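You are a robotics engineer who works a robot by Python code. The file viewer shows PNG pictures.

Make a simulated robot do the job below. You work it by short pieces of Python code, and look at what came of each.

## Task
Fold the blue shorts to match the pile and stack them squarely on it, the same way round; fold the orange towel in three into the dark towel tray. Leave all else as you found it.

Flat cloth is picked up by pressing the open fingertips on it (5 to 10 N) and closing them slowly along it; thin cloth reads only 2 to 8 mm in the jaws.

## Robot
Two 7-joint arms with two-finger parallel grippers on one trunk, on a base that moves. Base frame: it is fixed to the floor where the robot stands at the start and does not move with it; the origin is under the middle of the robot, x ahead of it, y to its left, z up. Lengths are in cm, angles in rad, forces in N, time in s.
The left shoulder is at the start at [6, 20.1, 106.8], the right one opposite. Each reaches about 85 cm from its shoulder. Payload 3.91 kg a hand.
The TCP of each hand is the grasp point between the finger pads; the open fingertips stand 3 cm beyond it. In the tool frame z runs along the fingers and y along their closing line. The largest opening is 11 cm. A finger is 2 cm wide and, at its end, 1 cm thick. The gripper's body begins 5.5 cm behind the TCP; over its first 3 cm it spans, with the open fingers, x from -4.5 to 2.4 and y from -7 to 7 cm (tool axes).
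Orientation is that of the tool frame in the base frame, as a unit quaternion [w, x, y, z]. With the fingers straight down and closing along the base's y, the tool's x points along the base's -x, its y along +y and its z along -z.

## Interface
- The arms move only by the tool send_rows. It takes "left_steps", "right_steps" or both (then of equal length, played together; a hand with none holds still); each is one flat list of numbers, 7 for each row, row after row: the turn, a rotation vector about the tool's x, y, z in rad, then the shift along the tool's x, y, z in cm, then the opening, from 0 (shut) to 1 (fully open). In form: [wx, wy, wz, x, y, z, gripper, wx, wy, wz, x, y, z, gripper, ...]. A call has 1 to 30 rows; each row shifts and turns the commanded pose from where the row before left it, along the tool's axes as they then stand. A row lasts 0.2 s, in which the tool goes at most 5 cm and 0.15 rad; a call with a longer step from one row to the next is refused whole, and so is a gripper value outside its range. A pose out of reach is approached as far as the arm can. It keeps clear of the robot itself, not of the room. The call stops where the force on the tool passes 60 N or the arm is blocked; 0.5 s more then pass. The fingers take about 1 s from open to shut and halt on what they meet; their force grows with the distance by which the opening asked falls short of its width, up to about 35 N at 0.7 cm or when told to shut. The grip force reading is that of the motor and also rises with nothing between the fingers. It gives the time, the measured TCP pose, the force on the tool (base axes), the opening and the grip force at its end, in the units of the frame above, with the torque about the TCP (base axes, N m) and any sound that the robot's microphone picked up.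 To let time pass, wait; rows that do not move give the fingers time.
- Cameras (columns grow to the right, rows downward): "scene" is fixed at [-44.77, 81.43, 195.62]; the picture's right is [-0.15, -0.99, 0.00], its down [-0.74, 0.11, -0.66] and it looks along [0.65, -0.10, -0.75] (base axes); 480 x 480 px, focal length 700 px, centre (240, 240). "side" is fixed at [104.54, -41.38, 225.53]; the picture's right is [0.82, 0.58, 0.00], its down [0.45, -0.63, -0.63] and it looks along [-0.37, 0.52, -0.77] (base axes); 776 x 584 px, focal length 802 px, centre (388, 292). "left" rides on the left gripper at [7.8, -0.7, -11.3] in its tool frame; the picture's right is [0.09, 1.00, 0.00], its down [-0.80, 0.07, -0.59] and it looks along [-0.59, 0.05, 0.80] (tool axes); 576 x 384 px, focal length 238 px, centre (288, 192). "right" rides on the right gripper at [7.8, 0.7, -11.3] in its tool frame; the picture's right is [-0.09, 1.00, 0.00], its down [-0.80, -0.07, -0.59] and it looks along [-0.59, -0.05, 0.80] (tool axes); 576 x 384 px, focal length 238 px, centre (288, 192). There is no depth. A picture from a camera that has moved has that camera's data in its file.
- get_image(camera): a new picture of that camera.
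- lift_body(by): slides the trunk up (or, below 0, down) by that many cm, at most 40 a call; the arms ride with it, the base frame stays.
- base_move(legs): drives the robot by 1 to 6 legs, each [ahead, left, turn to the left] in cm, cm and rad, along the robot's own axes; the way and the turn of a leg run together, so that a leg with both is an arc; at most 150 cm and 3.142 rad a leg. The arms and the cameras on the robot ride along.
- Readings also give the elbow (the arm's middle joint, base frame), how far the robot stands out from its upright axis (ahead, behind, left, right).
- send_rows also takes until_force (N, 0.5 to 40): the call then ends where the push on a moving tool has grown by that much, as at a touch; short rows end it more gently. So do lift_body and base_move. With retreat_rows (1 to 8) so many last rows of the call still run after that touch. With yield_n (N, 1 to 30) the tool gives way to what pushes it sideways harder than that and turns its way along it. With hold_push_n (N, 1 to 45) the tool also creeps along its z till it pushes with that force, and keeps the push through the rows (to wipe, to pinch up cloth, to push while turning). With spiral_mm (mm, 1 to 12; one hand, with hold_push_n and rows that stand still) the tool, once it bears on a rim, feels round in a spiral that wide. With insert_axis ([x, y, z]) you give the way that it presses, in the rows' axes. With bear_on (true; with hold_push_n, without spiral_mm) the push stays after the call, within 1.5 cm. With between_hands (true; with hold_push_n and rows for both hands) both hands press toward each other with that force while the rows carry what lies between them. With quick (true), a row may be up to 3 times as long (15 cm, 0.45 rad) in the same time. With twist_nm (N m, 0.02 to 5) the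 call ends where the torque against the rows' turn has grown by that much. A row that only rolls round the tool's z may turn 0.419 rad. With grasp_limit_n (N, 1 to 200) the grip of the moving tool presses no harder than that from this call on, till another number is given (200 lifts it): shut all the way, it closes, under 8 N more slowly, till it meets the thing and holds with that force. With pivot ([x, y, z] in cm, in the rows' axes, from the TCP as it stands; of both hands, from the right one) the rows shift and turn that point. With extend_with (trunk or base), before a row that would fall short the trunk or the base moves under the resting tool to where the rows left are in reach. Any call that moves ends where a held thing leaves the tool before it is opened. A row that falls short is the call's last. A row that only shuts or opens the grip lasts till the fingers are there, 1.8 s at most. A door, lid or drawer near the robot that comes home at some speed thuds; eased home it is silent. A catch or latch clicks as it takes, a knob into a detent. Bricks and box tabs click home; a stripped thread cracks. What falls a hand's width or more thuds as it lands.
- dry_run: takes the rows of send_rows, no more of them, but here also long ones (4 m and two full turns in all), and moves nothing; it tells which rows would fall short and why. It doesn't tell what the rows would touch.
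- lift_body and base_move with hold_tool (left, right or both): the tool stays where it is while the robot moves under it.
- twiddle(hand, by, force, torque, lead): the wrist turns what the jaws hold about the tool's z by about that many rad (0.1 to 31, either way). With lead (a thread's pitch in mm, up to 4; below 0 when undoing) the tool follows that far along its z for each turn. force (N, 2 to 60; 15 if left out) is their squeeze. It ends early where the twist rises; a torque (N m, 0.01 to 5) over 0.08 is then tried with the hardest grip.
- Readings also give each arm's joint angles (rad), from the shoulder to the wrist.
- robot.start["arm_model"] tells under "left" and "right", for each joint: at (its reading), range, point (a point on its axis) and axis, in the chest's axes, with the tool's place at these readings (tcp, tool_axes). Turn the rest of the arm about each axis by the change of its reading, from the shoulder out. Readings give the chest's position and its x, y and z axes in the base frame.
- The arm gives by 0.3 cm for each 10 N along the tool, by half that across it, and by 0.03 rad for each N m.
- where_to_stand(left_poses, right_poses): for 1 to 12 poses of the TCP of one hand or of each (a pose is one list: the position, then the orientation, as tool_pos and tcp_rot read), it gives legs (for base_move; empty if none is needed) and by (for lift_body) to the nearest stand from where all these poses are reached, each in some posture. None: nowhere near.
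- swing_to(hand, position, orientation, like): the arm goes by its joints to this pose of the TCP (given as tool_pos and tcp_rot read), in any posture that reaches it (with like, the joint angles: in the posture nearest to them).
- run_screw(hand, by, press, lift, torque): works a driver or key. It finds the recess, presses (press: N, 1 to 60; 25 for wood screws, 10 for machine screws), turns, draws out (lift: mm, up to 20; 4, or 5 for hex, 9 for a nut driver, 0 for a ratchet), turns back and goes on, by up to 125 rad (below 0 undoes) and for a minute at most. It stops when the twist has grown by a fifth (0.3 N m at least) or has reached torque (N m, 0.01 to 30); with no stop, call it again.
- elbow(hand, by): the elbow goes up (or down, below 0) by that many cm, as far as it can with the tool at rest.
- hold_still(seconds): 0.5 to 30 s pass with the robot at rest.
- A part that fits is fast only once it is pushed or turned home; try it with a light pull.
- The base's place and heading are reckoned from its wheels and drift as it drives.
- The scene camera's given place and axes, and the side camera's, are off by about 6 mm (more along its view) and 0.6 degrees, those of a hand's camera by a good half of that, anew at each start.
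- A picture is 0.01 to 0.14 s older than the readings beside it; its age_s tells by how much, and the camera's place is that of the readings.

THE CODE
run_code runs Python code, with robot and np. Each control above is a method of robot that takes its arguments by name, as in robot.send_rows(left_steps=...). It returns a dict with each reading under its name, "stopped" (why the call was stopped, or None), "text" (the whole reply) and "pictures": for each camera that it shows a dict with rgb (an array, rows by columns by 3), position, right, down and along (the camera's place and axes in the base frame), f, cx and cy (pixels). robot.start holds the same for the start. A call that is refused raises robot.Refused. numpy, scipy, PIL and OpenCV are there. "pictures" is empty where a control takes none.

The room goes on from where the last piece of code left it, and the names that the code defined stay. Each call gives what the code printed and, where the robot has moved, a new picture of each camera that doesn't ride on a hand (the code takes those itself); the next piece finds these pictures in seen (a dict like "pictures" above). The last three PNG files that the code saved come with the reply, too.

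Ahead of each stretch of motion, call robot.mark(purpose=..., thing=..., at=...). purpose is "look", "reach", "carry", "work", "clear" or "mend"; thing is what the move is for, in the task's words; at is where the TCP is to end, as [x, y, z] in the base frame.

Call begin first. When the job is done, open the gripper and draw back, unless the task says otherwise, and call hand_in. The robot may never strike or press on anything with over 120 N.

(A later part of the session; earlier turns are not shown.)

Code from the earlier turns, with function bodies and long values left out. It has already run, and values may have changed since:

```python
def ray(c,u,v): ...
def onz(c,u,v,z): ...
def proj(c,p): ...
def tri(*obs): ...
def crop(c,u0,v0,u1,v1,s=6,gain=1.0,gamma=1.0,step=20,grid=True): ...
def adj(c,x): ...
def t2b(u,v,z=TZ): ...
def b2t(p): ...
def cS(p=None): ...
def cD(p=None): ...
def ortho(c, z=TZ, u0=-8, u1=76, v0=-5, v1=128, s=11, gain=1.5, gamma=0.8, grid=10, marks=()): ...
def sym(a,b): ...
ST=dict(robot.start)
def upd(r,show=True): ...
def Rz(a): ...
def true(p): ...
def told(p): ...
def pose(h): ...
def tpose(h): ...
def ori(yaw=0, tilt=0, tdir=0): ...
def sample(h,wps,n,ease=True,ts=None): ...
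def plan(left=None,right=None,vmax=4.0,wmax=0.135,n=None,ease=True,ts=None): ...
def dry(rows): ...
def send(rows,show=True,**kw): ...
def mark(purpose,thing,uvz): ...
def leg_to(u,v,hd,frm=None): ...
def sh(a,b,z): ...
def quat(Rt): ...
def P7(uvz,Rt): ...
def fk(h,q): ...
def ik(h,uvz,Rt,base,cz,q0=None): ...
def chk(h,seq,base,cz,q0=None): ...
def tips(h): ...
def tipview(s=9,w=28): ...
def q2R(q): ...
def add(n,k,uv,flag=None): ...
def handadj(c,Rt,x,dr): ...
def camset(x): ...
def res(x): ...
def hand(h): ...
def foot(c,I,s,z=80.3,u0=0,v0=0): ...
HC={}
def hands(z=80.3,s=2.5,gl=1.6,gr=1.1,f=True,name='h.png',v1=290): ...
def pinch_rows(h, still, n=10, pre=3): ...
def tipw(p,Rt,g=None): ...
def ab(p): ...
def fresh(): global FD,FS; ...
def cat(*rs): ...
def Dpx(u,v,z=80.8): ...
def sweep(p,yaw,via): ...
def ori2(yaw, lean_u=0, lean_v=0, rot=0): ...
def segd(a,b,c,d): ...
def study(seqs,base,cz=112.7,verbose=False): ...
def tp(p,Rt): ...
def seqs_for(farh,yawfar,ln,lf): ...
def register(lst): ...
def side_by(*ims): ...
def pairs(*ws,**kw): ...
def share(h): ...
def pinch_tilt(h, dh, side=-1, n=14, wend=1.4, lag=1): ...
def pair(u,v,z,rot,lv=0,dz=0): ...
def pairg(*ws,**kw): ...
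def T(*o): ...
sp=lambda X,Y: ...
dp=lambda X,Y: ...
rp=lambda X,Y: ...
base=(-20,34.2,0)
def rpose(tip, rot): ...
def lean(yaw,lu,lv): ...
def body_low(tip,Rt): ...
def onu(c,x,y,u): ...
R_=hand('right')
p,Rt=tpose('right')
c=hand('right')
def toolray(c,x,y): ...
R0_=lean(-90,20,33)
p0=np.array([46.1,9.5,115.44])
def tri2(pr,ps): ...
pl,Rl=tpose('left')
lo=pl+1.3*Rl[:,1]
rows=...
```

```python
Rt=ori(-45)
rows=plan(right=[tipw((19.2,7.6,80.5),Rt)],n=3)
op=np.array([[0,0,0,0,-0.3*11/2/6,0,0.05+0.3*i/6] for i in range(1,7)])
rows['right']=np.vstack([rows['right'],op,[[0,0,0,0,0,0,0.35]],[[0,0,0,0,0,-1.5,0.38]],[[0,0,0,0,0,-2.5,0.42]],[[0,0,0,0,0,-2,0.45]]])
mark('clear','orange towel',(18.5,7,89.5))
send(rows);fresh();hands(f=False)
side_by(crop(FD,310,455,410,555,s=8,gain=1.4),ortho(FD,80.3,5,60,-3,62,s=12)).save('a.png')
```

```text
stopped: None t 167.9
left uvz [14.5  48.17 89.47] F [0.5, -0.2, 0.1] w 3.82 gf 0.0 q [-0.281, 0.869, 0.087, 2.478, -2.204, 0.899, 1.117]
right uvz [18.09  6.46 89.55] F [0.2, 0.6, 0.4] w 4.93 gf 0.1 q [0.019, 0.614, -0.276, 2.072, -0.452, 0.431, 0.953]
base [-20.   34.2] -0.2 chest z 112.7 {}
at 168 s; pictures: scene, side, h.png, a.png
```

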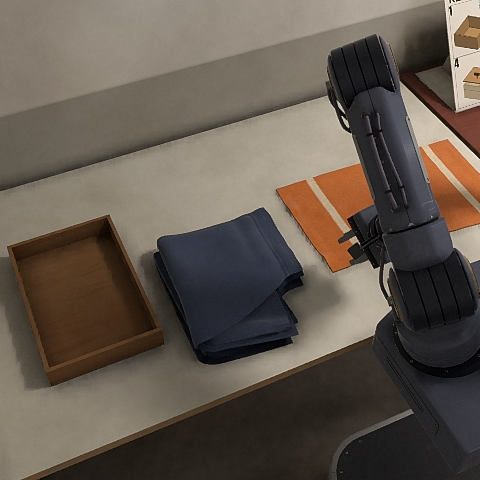

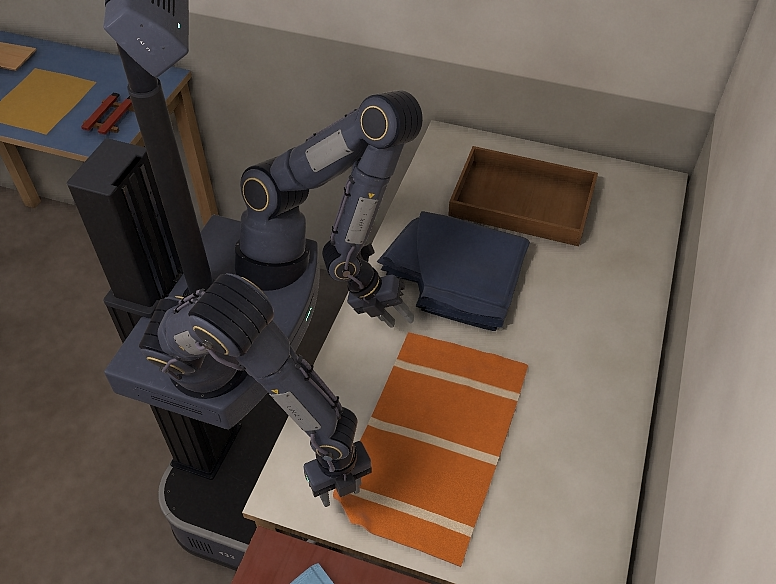

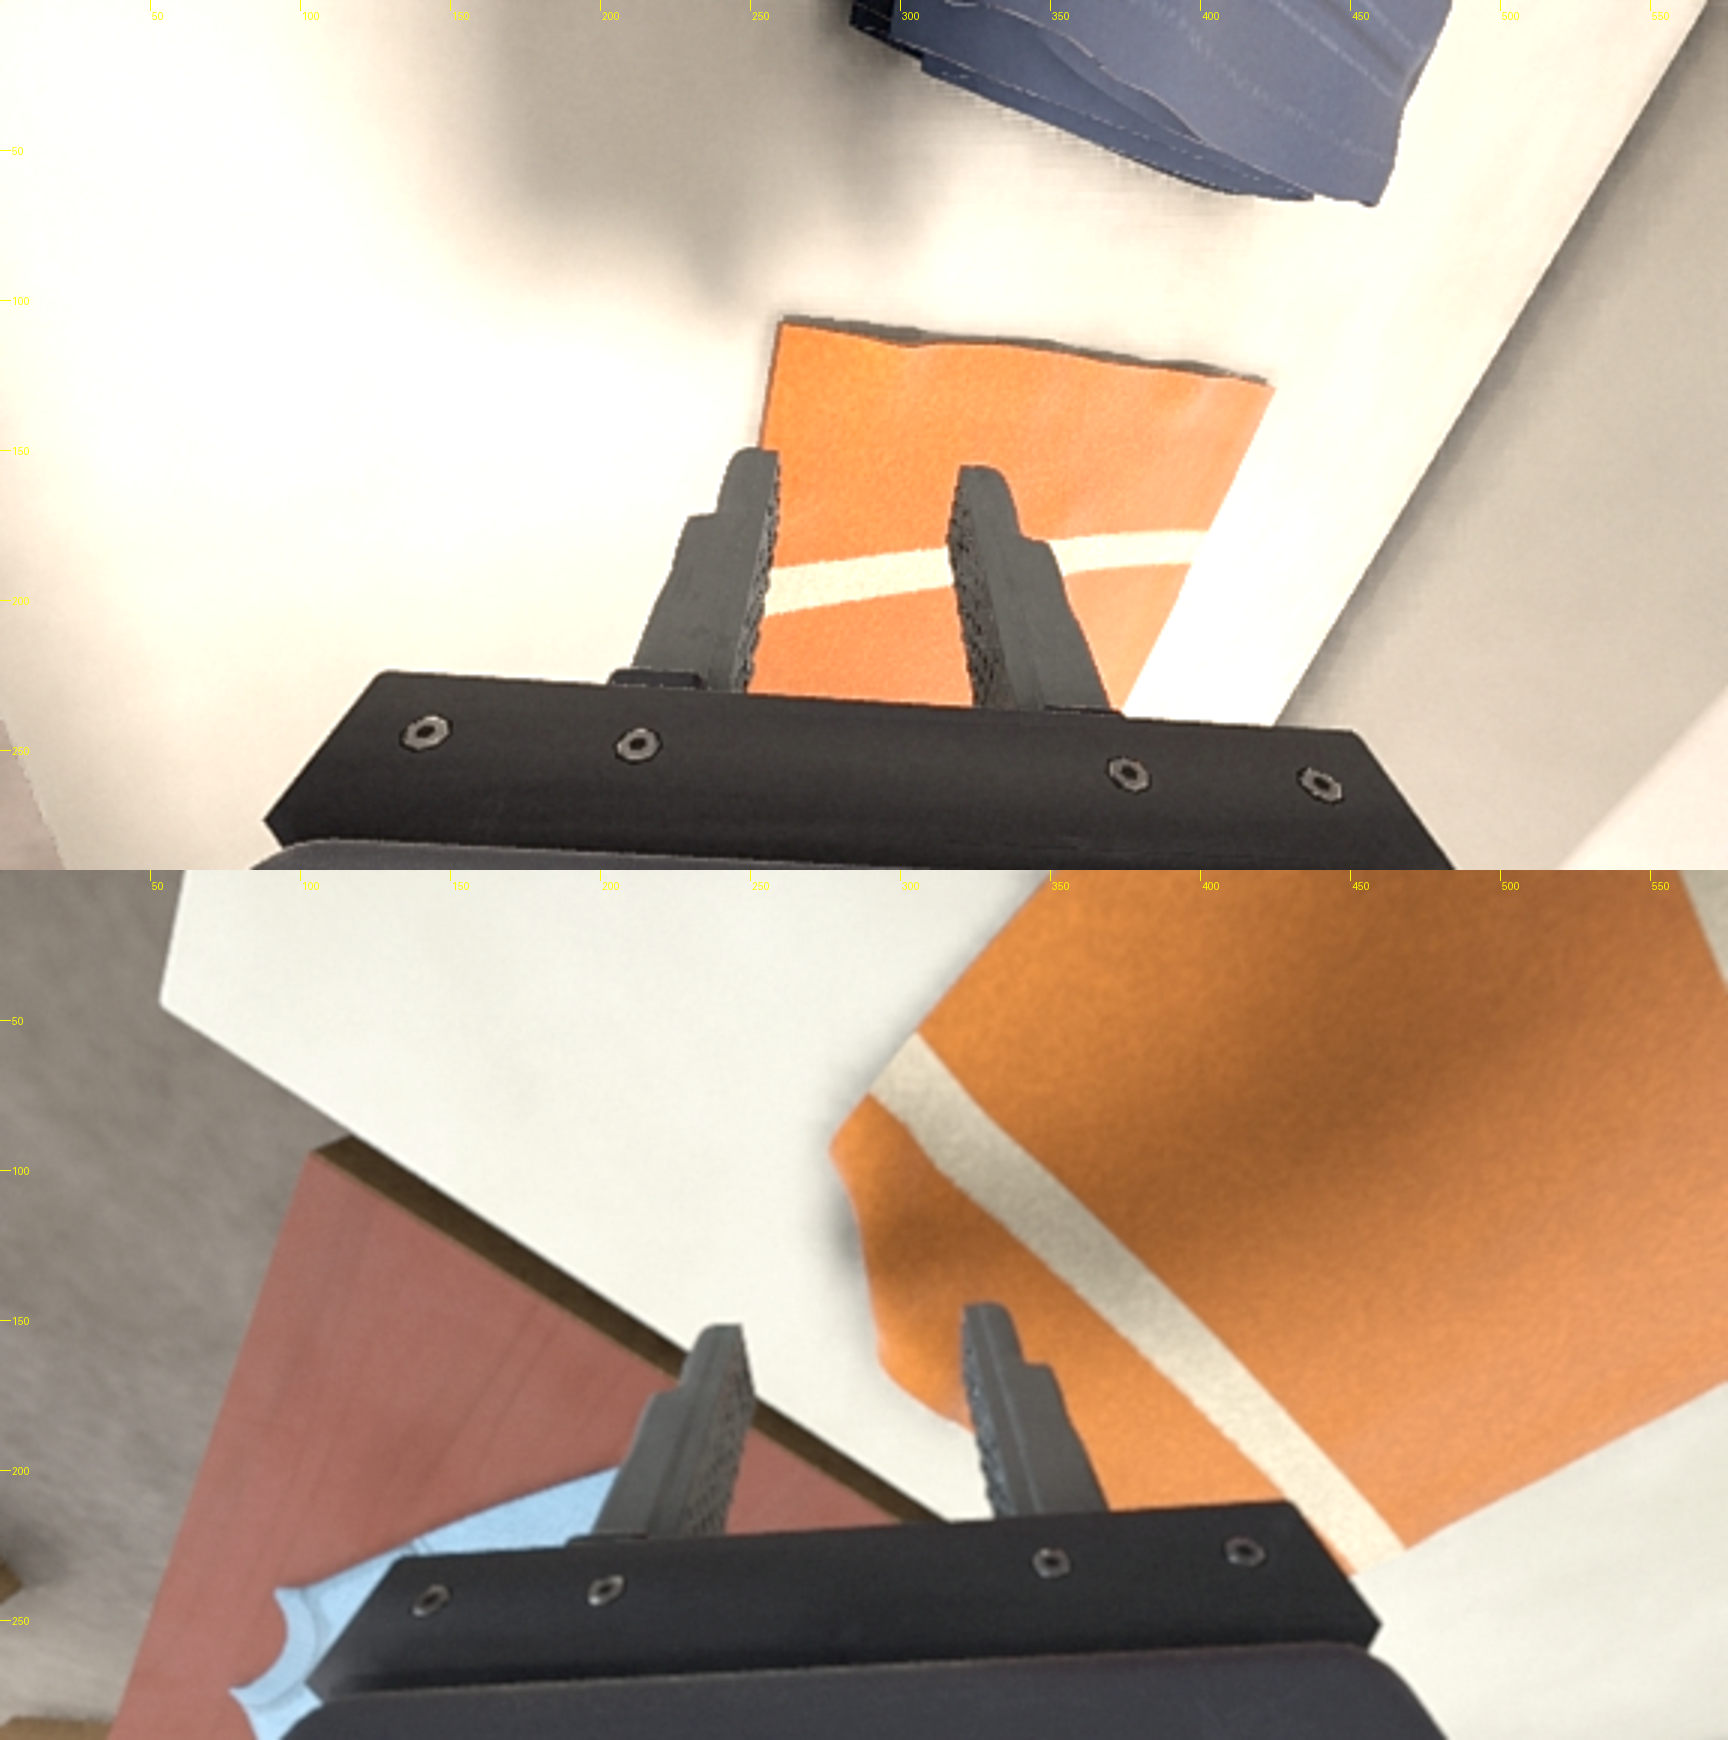

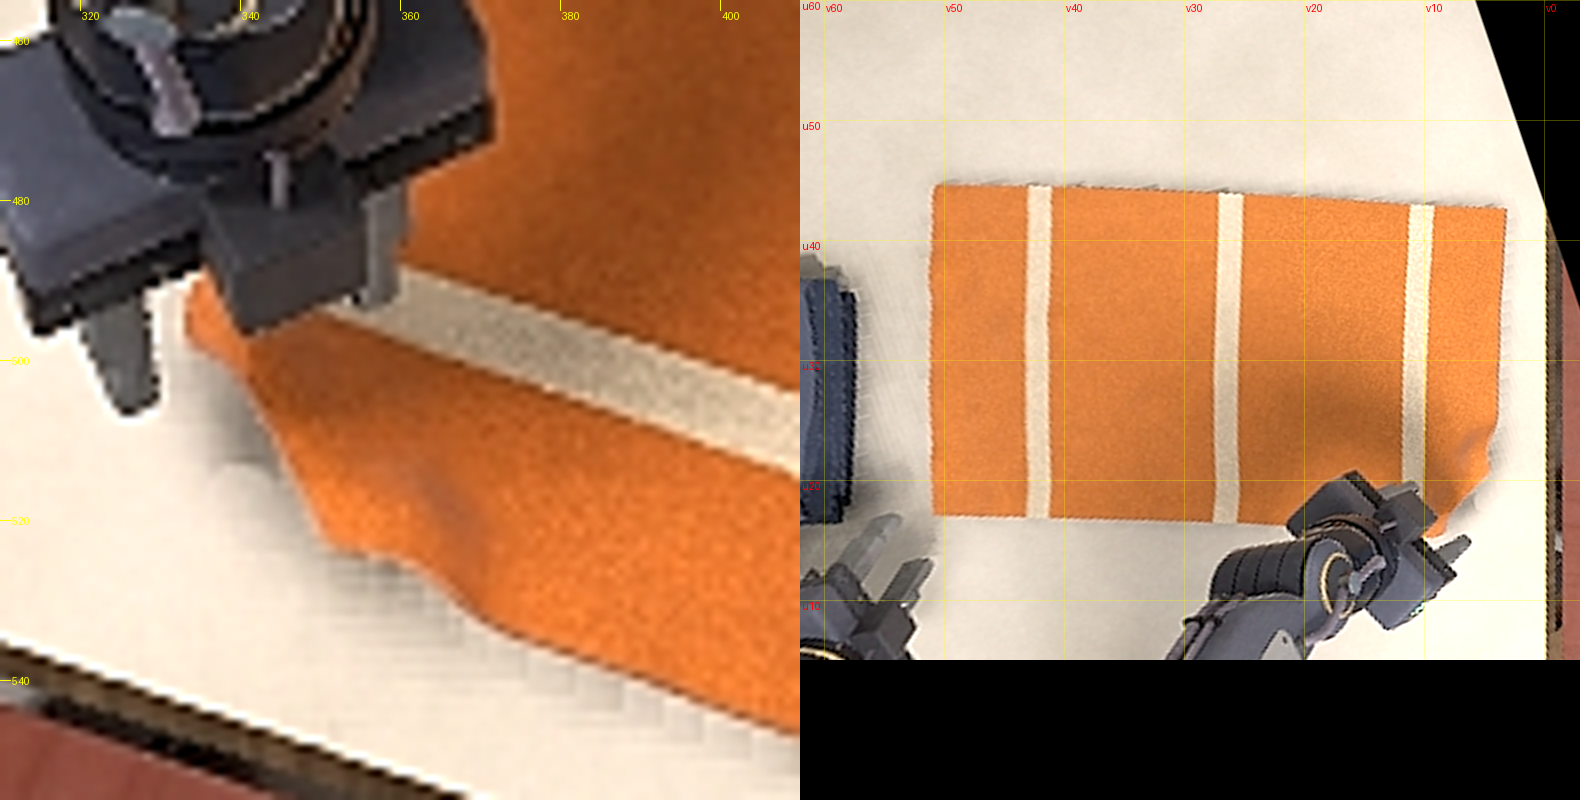

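```python
fresh()
side_by(ortho(FD,80.3,10,50,-1,56,s=16,grid=5),ortho(HC['right'],80.3,10,50,-1,36,s=16,grid=5,gain=1.1)).save('a.png')
D=21.2
def duo(c,z,rot=0,lv=0,lul=10,lur=0,gl=None,gr=None,D_=None):
    # c: ridge centre (u,v); right hand far, left hand near; rot turns the ridge about z
    d=Rz(np.radians(rot))@[(D_ or D)/2,0,0];c=np.array([c[0],c[1],z])
    return tipw(c-d,ori2(0,lul,lv,rot),gl),tipw(c+d,ori2(0,lur,lv,rot),gr)
def seqs(l): return {'left':[w[0][:2] for w in l],'right':[w[1][:2] for w in l]}
print('lean check',ori2(0,0,20)[:,2].round(2))
for lul,lur in[(10,0),(0,0),(15,10)]:
  for end in[((29.7,22),-35),((29.7,28),-30),((31,34),-25)]:
    l=[duo((29.7,18.3),80.4,0,0,lul,lur),duo((29.7,21),95,0,0,lul,lur),duo(((29.7+end[0][0])/2,(21+end[0][1])/2),108,end[1]/2,0,lul,lur),duo(end[0],119,end[1],0,lul,lur+10)]
    print(lul,lur,end,study(seqs(l),base))
for b in[(-13.6,78,30),(-17,82,30),(-19,84,30),(-19,84,25),(-19,86,35),(-17,86,20)]:
    l=[duo((32,93),119,0,0,10,10),duo((32,101),103,0,0,10,10),duo((32,108),94,0,0,10,10),duo((32,101),88,0,12,10,10),duo((32,95),82.7,0,25,10,10)]
    print(b,study(seqs(l),b))
```

```text
lean check [ 0.    0.34 -0.94]
10 0 ((29.7, 22), -35) (np.float64(0.0), np.float64(0.49), np.float64(0.97), np.float64(13.5))
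10 0 ((29.7, 28), -30) (np.float64(0.0), np.float64(0.46), np.float64(0.9), np.float64(13.5))
10 0 ((31, 34), -25) (np.float64(0.0), np.float64(0.38), np.float64(0.67), np.float64(13.5))
0 0 ((29.7, 22), -35) (np.float64(0.0), np.float64(0.46), np.float64(0.97), np.float64(11.1))
0 0 ((29.7, 28), -30) (np.float64(0.0), np.float64(0.46), np.float64(0.9), np.float64(11.1))
0 0 ((31, 34), -25) (np.float64(0.0), np.float64(0.38), np.float64(0.67), np.float64(11.1))
15 10 ((29.7, 22), -35) (np.float64(0.0), np.float64(0.65), np.float64(1.16), np.float64(14.6))
15 10 ((29.7, 28), -30) (np.float64(0.0), np.float64(0.63), np.float64(1.09), np.float64(14.6))
15 10 ((31, 34), -25) (np.float64(0.0), np.float64(0.58), np.float64(0.91), np.float64(14.6))
(-13.6, 78, 30) (np.float64(0.0), np.float64(0.52), np.float64(0.93), np.float64(16.2))
(-17, 82, 30) (np.float64(0.0), np.float64(0.53), np.float64(0.98), np.float64(14.7))
(-19, 84, 30) (np.float64(0.0), np.float64(0.52), np.float64(0.97), np.float64(13.7))
(-19, 84, 25) (np.float64(0.0), np.float64(0.49), np.float64(0.85), np.float64(13.4))
(-19, 86, 35) (np.float64(0.0), np.float64(0.56), np.float64(1.16), np.float64(13.4))
(-17, 86, 20) (np.float64(0.0), np.float64(0.51), np.float64(0.92), np.float64(13.4))
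at 168 s; pictures: a.png
```

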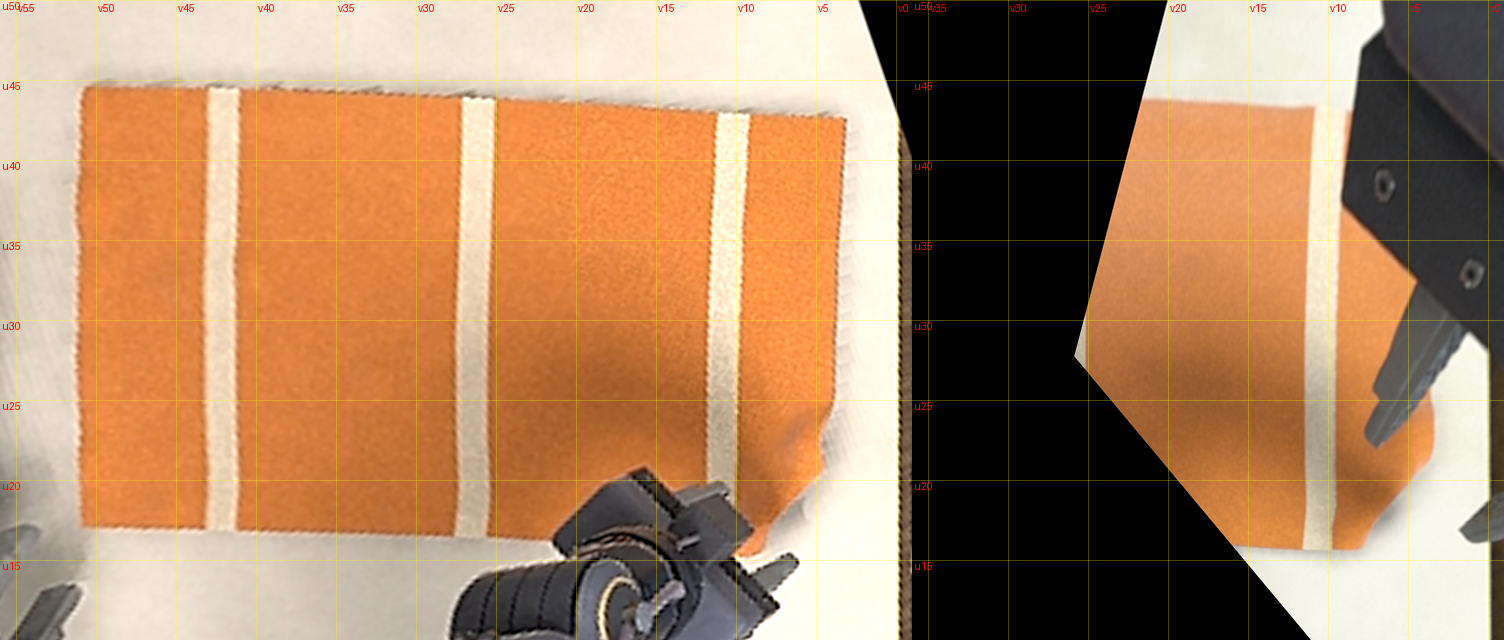

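```python
D=21.6
g=0.46
pre=duo((29.75,18.0),83.5,-1.5,0,10,5,g,g)
midL=tipw((18,34,87.5),ori(-40,20,5),0.42);midR=tipw((30,12,87.5),ori(-22,3,0),g)
lift=[duo((29.75,18.0),80.4,-1.5,0,10,5),duo((29.7,23),95,-1.5,0,12,8),duo((29.5,25),108,-14,0,12,10),duo((29,25),119,-30,0,12,10)]
dry(plan(left=[midL,pre[0]]+[w[0] for w in lift],right=[midR,pre[1]]+[w[1] for w in lift],n=30))
rows=plan(left=[midL,pre[0]],right=[midR,pre[1]],vmax=3.6);dry(rows)
```

```text
30 rows; every row is in reach
14 rows; every row is in reach
at 168 s; pictures: scene, side
```

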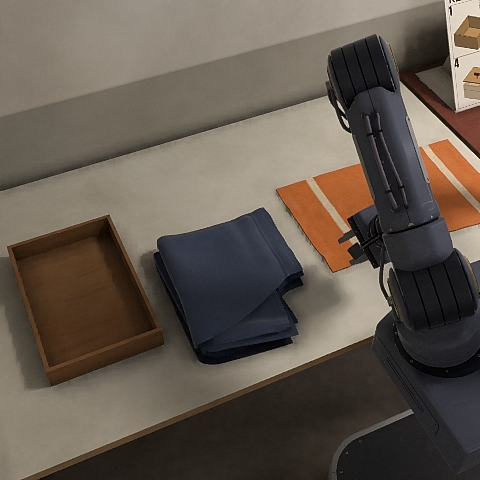

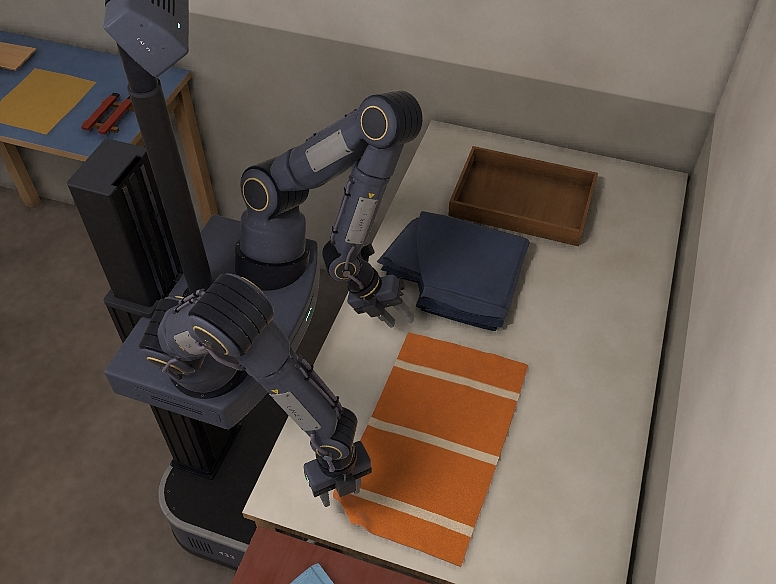

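```python
mark('reach','orange towel',pre[1][0])
send(rows);fresh();hands(z=80.3)
side_by(ortho(HC['left'],80.3,10,50,-1,36,s=16,grid=5,gain=1.3),ortho(HC['right'],80.3,10,50,-1,36,s=16,grid=5,gain=1.1)).save('a.png')
```

```text
stopped: None t 171.3
left uvz [18.47 18.33 86.42] F [-0.1, 0.3, 0.1] w 4.91 gf 0.0 q [-0.531, 1.299, 0.422, 1.545, -1.183, 0.869, 1.658]
right uvz [40.33 17.62 86.45] F [-0.2, 0.8, -0.2] w 4.93 gf 0.0 q [-0.024, 1.107, 0.005, 1.239, -0.522, 0.784, 0.407]
base [-20.   34.2] -0.2 chest z 112.83 {}
at 171 s; pictures: scene, side, h.png, a.png
```

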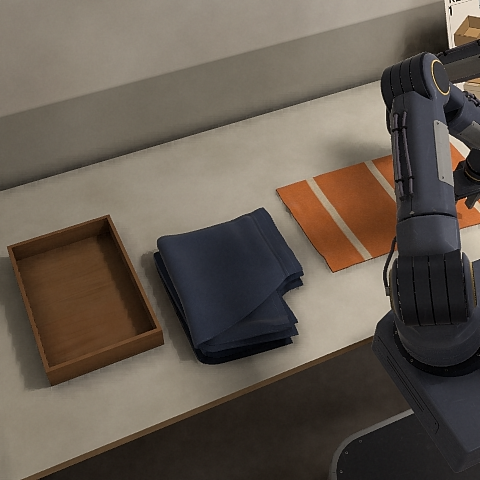

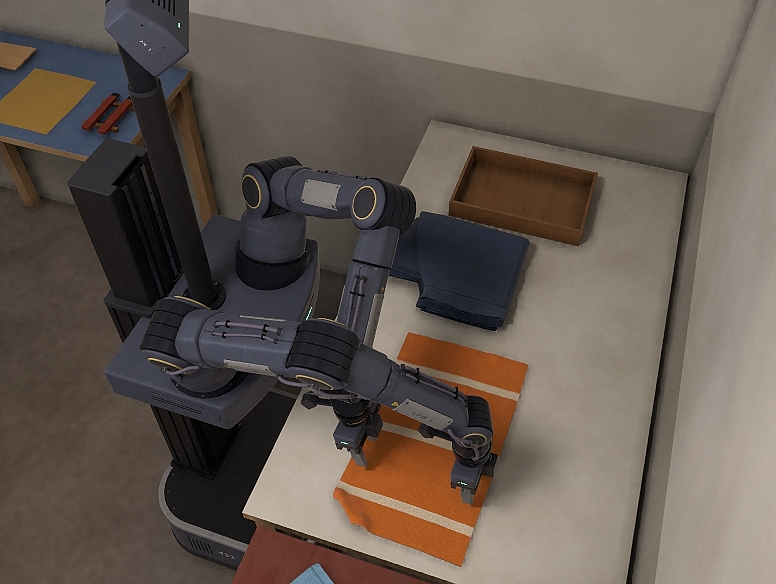

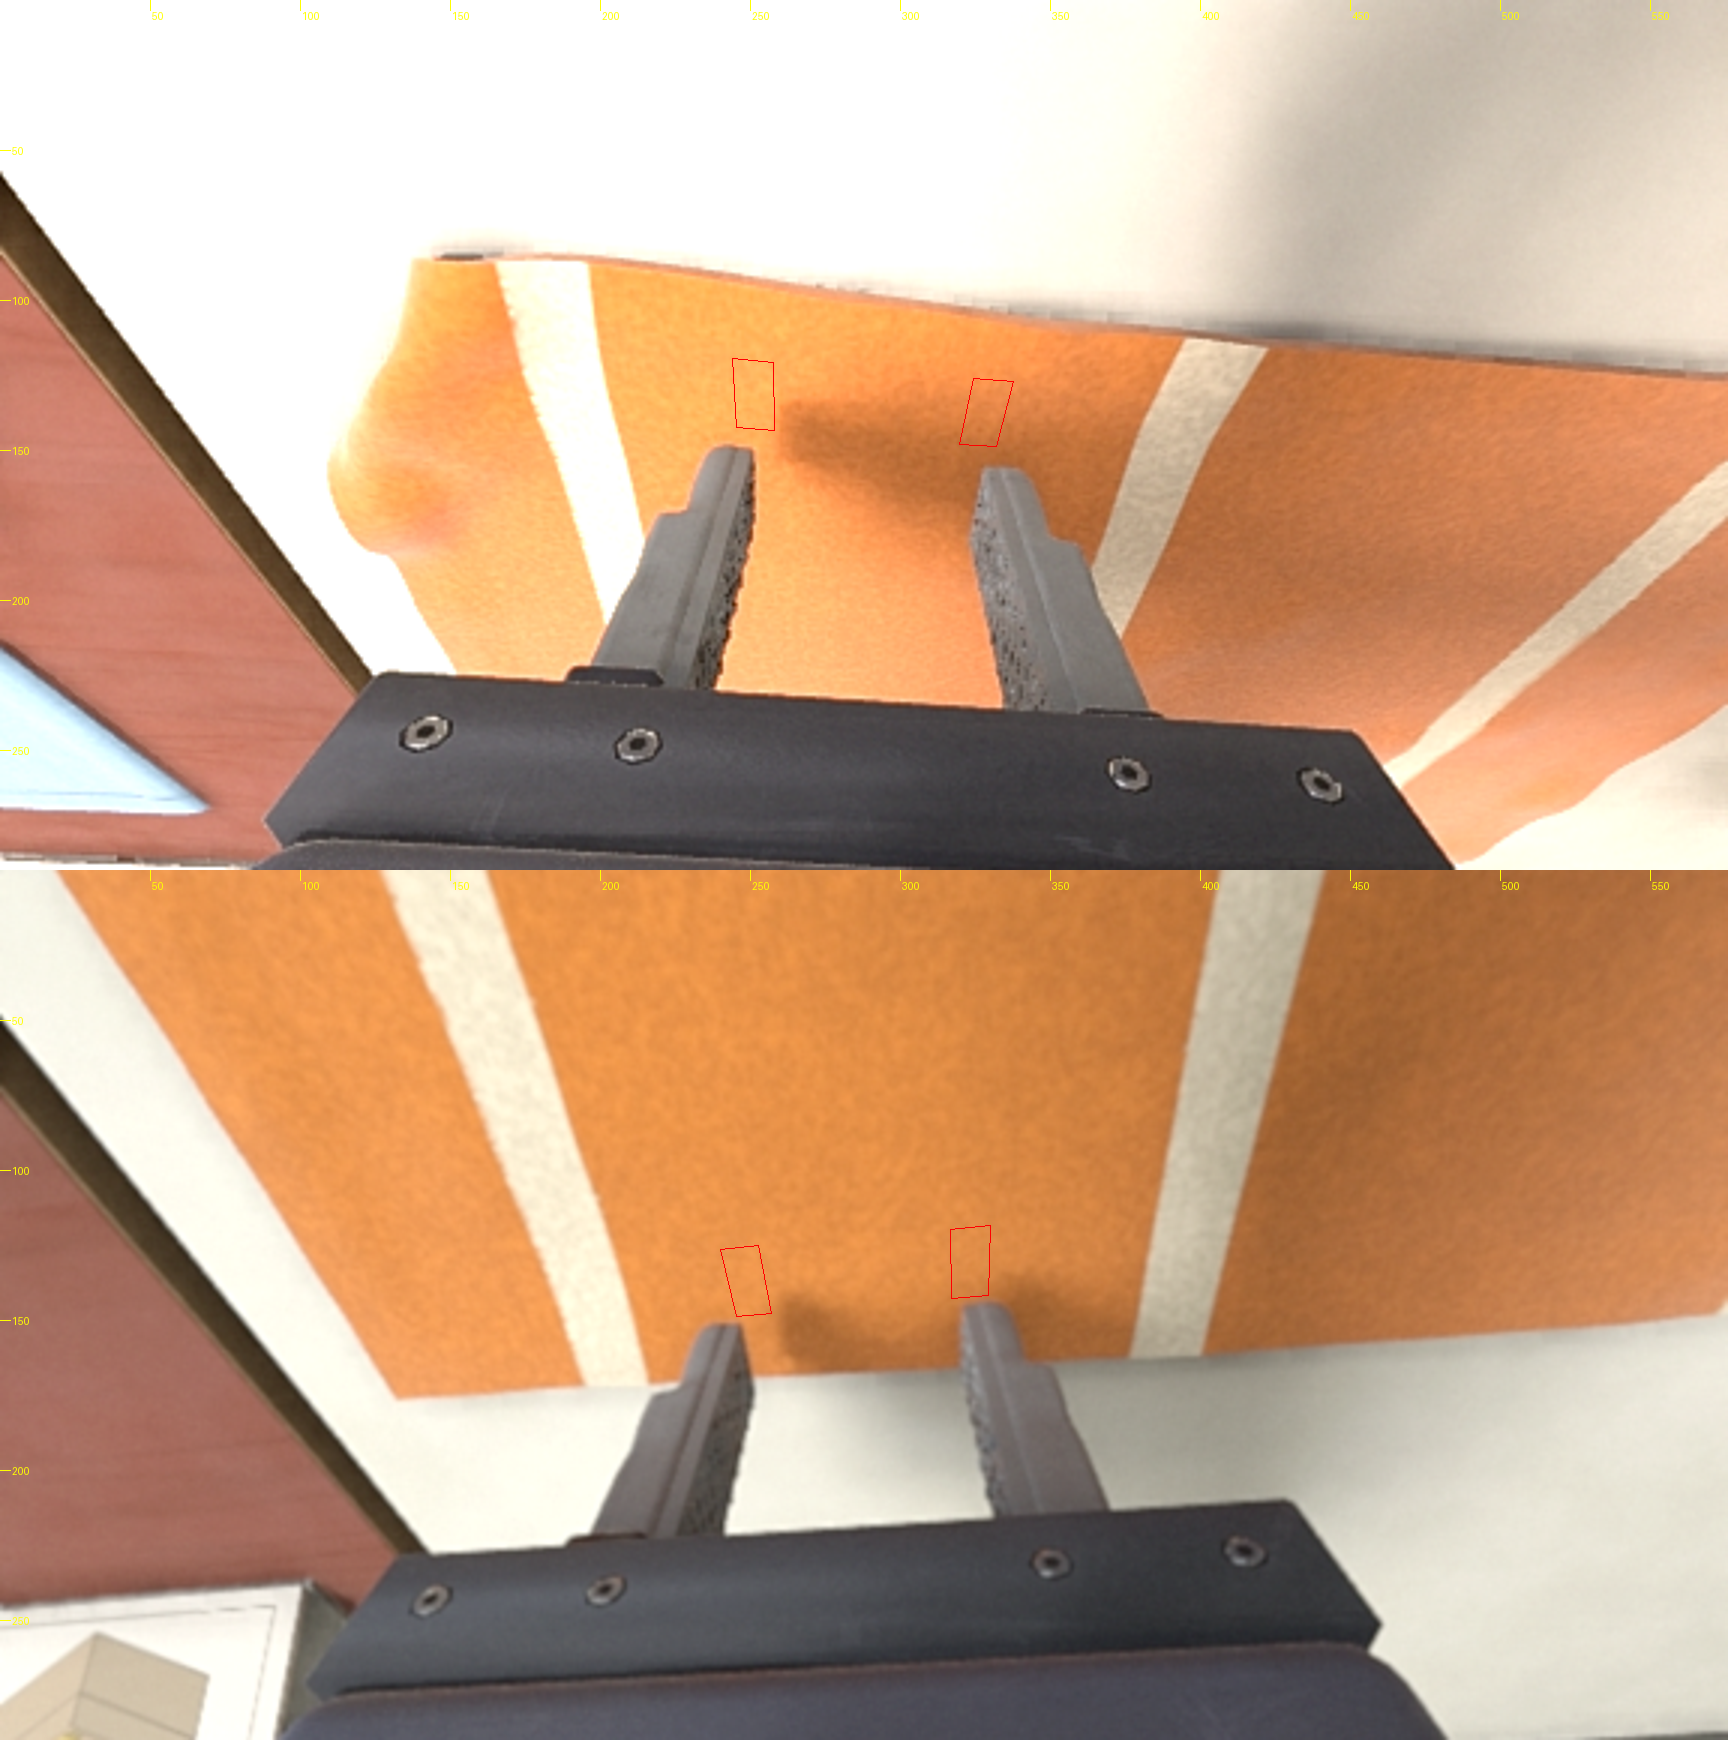

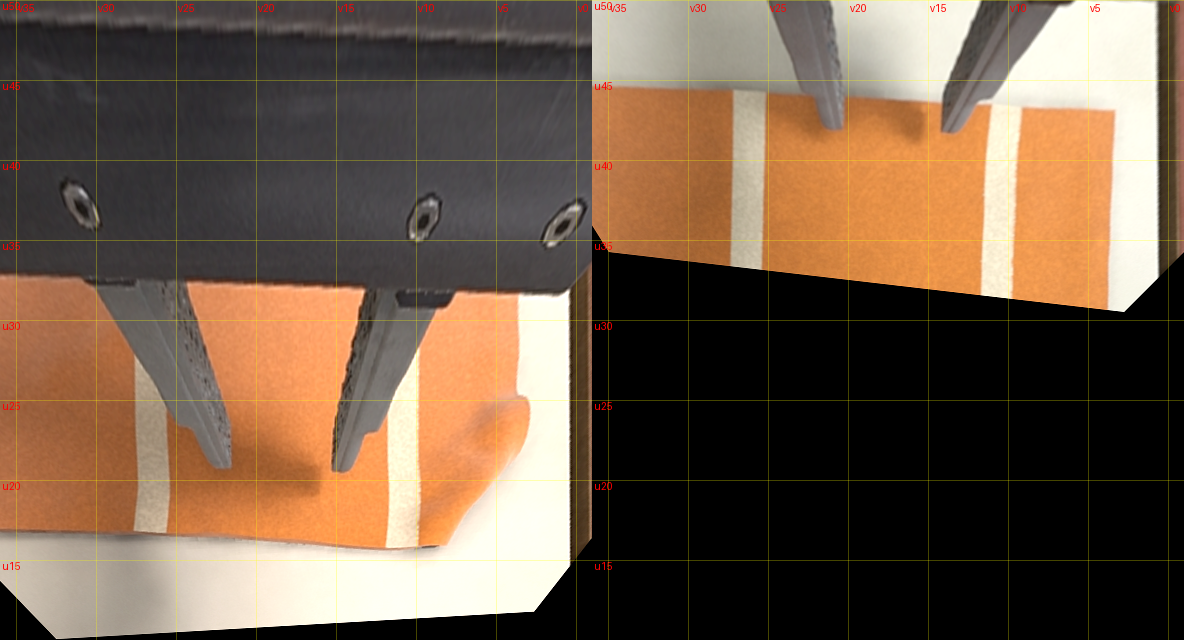

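```python
dn=duo((30.0,18.17),80.3,-1.2,0,10,5,g,g)
mark('reach','orange towel',dn[1][0])
rows=plan(left=[dn[0]],right=[dn[1]],n=5,ease=False)
r=send(rows,until_force=3)
mark('work','orange towel',dn[1][0]+[0,2.4,0])
r=send({h:pinch_rows(h,1,10,3) for h in('left','right')},hold_push_n=7,grasp_limit_n=25)
fresh();hands(f=False)
```

```text
stopped: stopped in row 5 (left hand): the force on the tool changed by as much as was asked; the commanded pose now lies on the row's line, as far along as the tool got t 173.4
left uvz [18.73 18.33 83.5 ] F [-0.1, -0.4, 1.7] w 4.91 gf 0.1 q [-0.539, 1.358, 0.377, 1.52, -1.222, 0.813, 1.693]
right uvz [40.46 17.93 83.5 ] F [-0.2, 1.0, 1.3] w 4.93 gf 0.1 q [-0.019, 1.171, -0.009, 1.215, -0.532, 0.735, 0.412]
base [-20.   34.2] -0.2 chest z 112.83 {}
stopped: None t 177.2
left uvz [18.78 20.73 83.43] F [1.0, -1.2, 8.6] w 0.47 gf 21.8 q [-0.515, 1.314, 0.34, 1.604, -1.257, 0.761, 1.733]
right uvz [40.63 20.37 83.42] F [0.6, -0.1, 6.3] w 0.58 gf 21.8 q [-0.061, 1.199, -0.01, 1.189, -0.522, 0.747, 0.445]
base [-20.   34.2] -0.2 chest z 112.84 {}
at 177 s; pictures: scene, side, h.png
```

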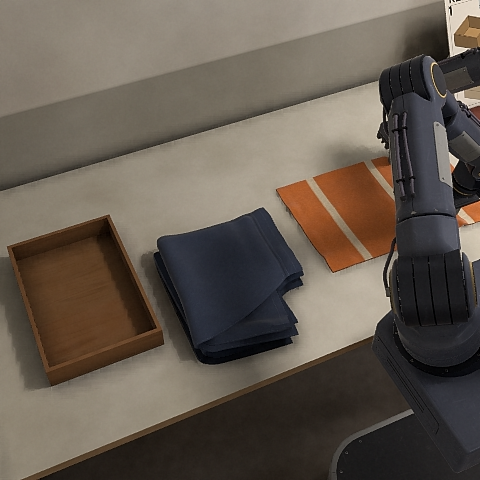

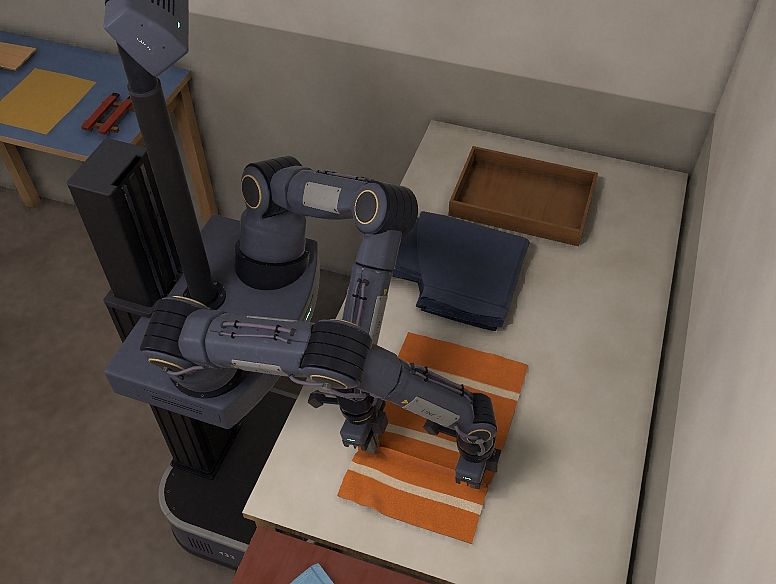

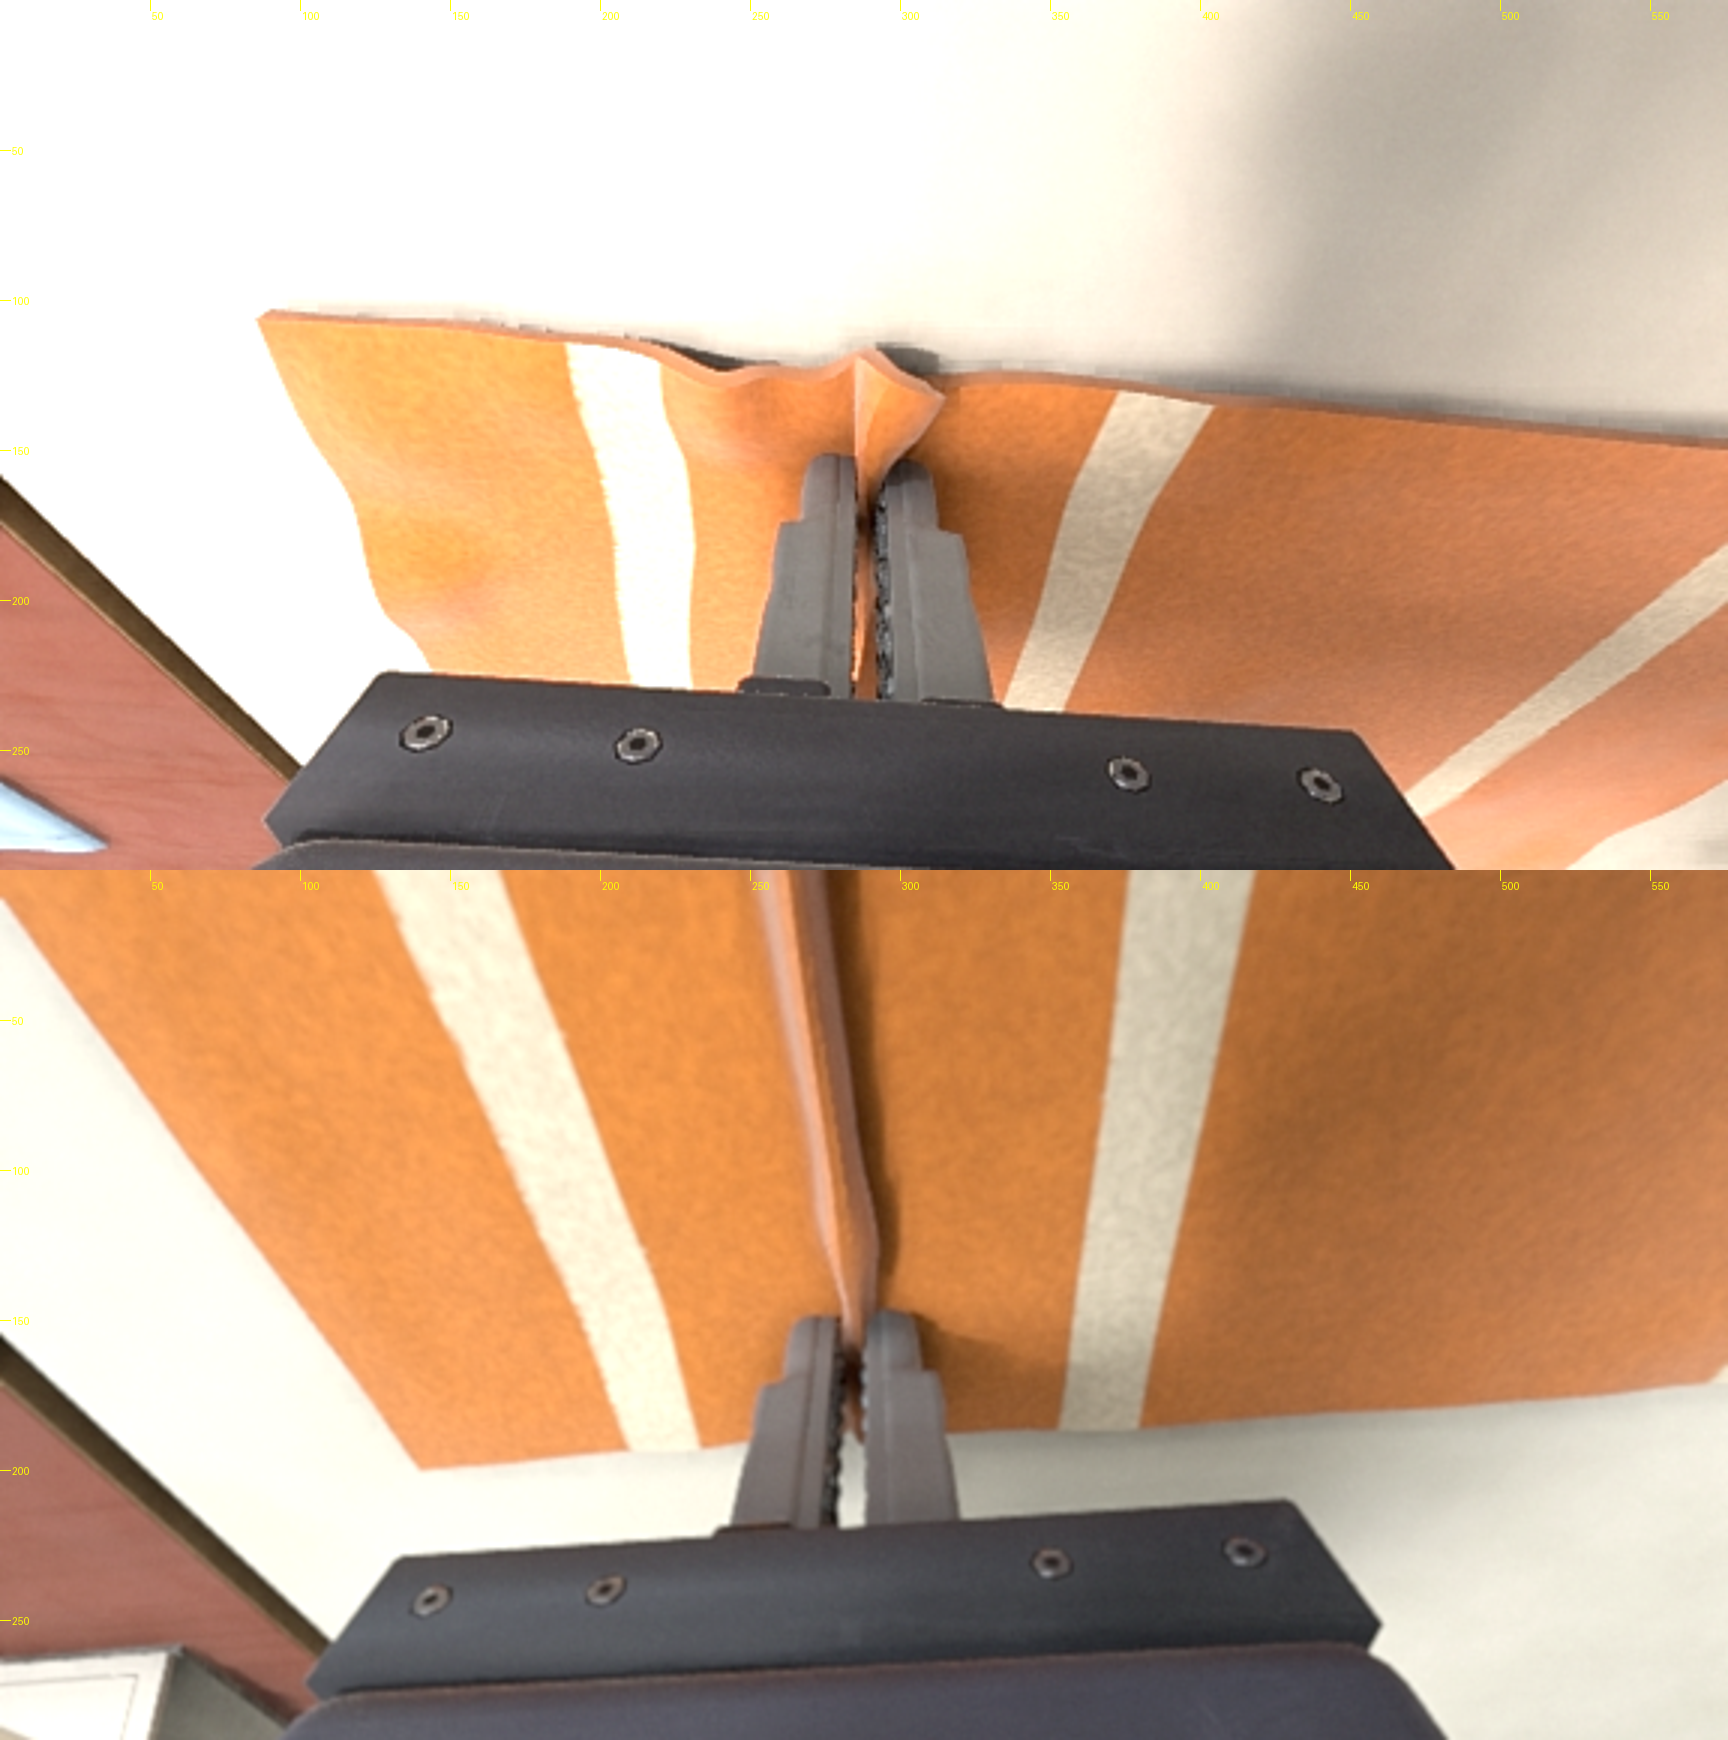

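```python
lift=[duo((30.1,21.5),92,-1,0,10,5),duo((29.8,21.5),106,-10,0,10,7),duo((29.3,19.4),119.5,-30,0,10,8)]
rows=plan(left=[w[0] for w in lift],right=[w[1] for w in lift],n=18,ts=[0.3,0.63,1]);dry(rows)
print([np.linalg.norm(r[:,3:6],axis=1).max() for r in rows.values()])
mark('carry','orange towel',lift[-1][1][0])
r=send(rows);fresh();hands(f=False)
print({k:v for k,v in ST.items() if 'stand' in k or 'elbow' in k or 'out' in k})
```

```text
18 rows; every row is in reach
[np.float64(3.068612701982164), np.float64(3.0647025350464325)]
stopped: None t 181.4
left uvz [ 19.83  25.24 122.18] F [0.0, 0.1, -0.5] w 0.47 gf 21.5 q [-0.358, 0.689, 0.846, 1.351, -0.738, 1.52, 0.695]
right uvz [ 38.13  14.24 122.13] F [-0.3, 0.6, -0.4] w 0.52 gf 20.3 q [-0.272, 0.62, -0.08, 0.956, -0.389, 1.527, 0.721]
base [-20.   34.2] -0.2 chest z 112.81 {}
{'left_elbow': [32.7, 51.5, 139.9], 'right_elbow': [44.7, 6.4, 140.5], 'stands out': [62.0, 29.0, 29.0, 31.0], "left joints allow a turn about the tool's z of": [3.84, -2.618], "right joints allow a turn about the tool's z of": [2.443, -3.84]}
at 182 s; pictures: scene, side, h.png
```

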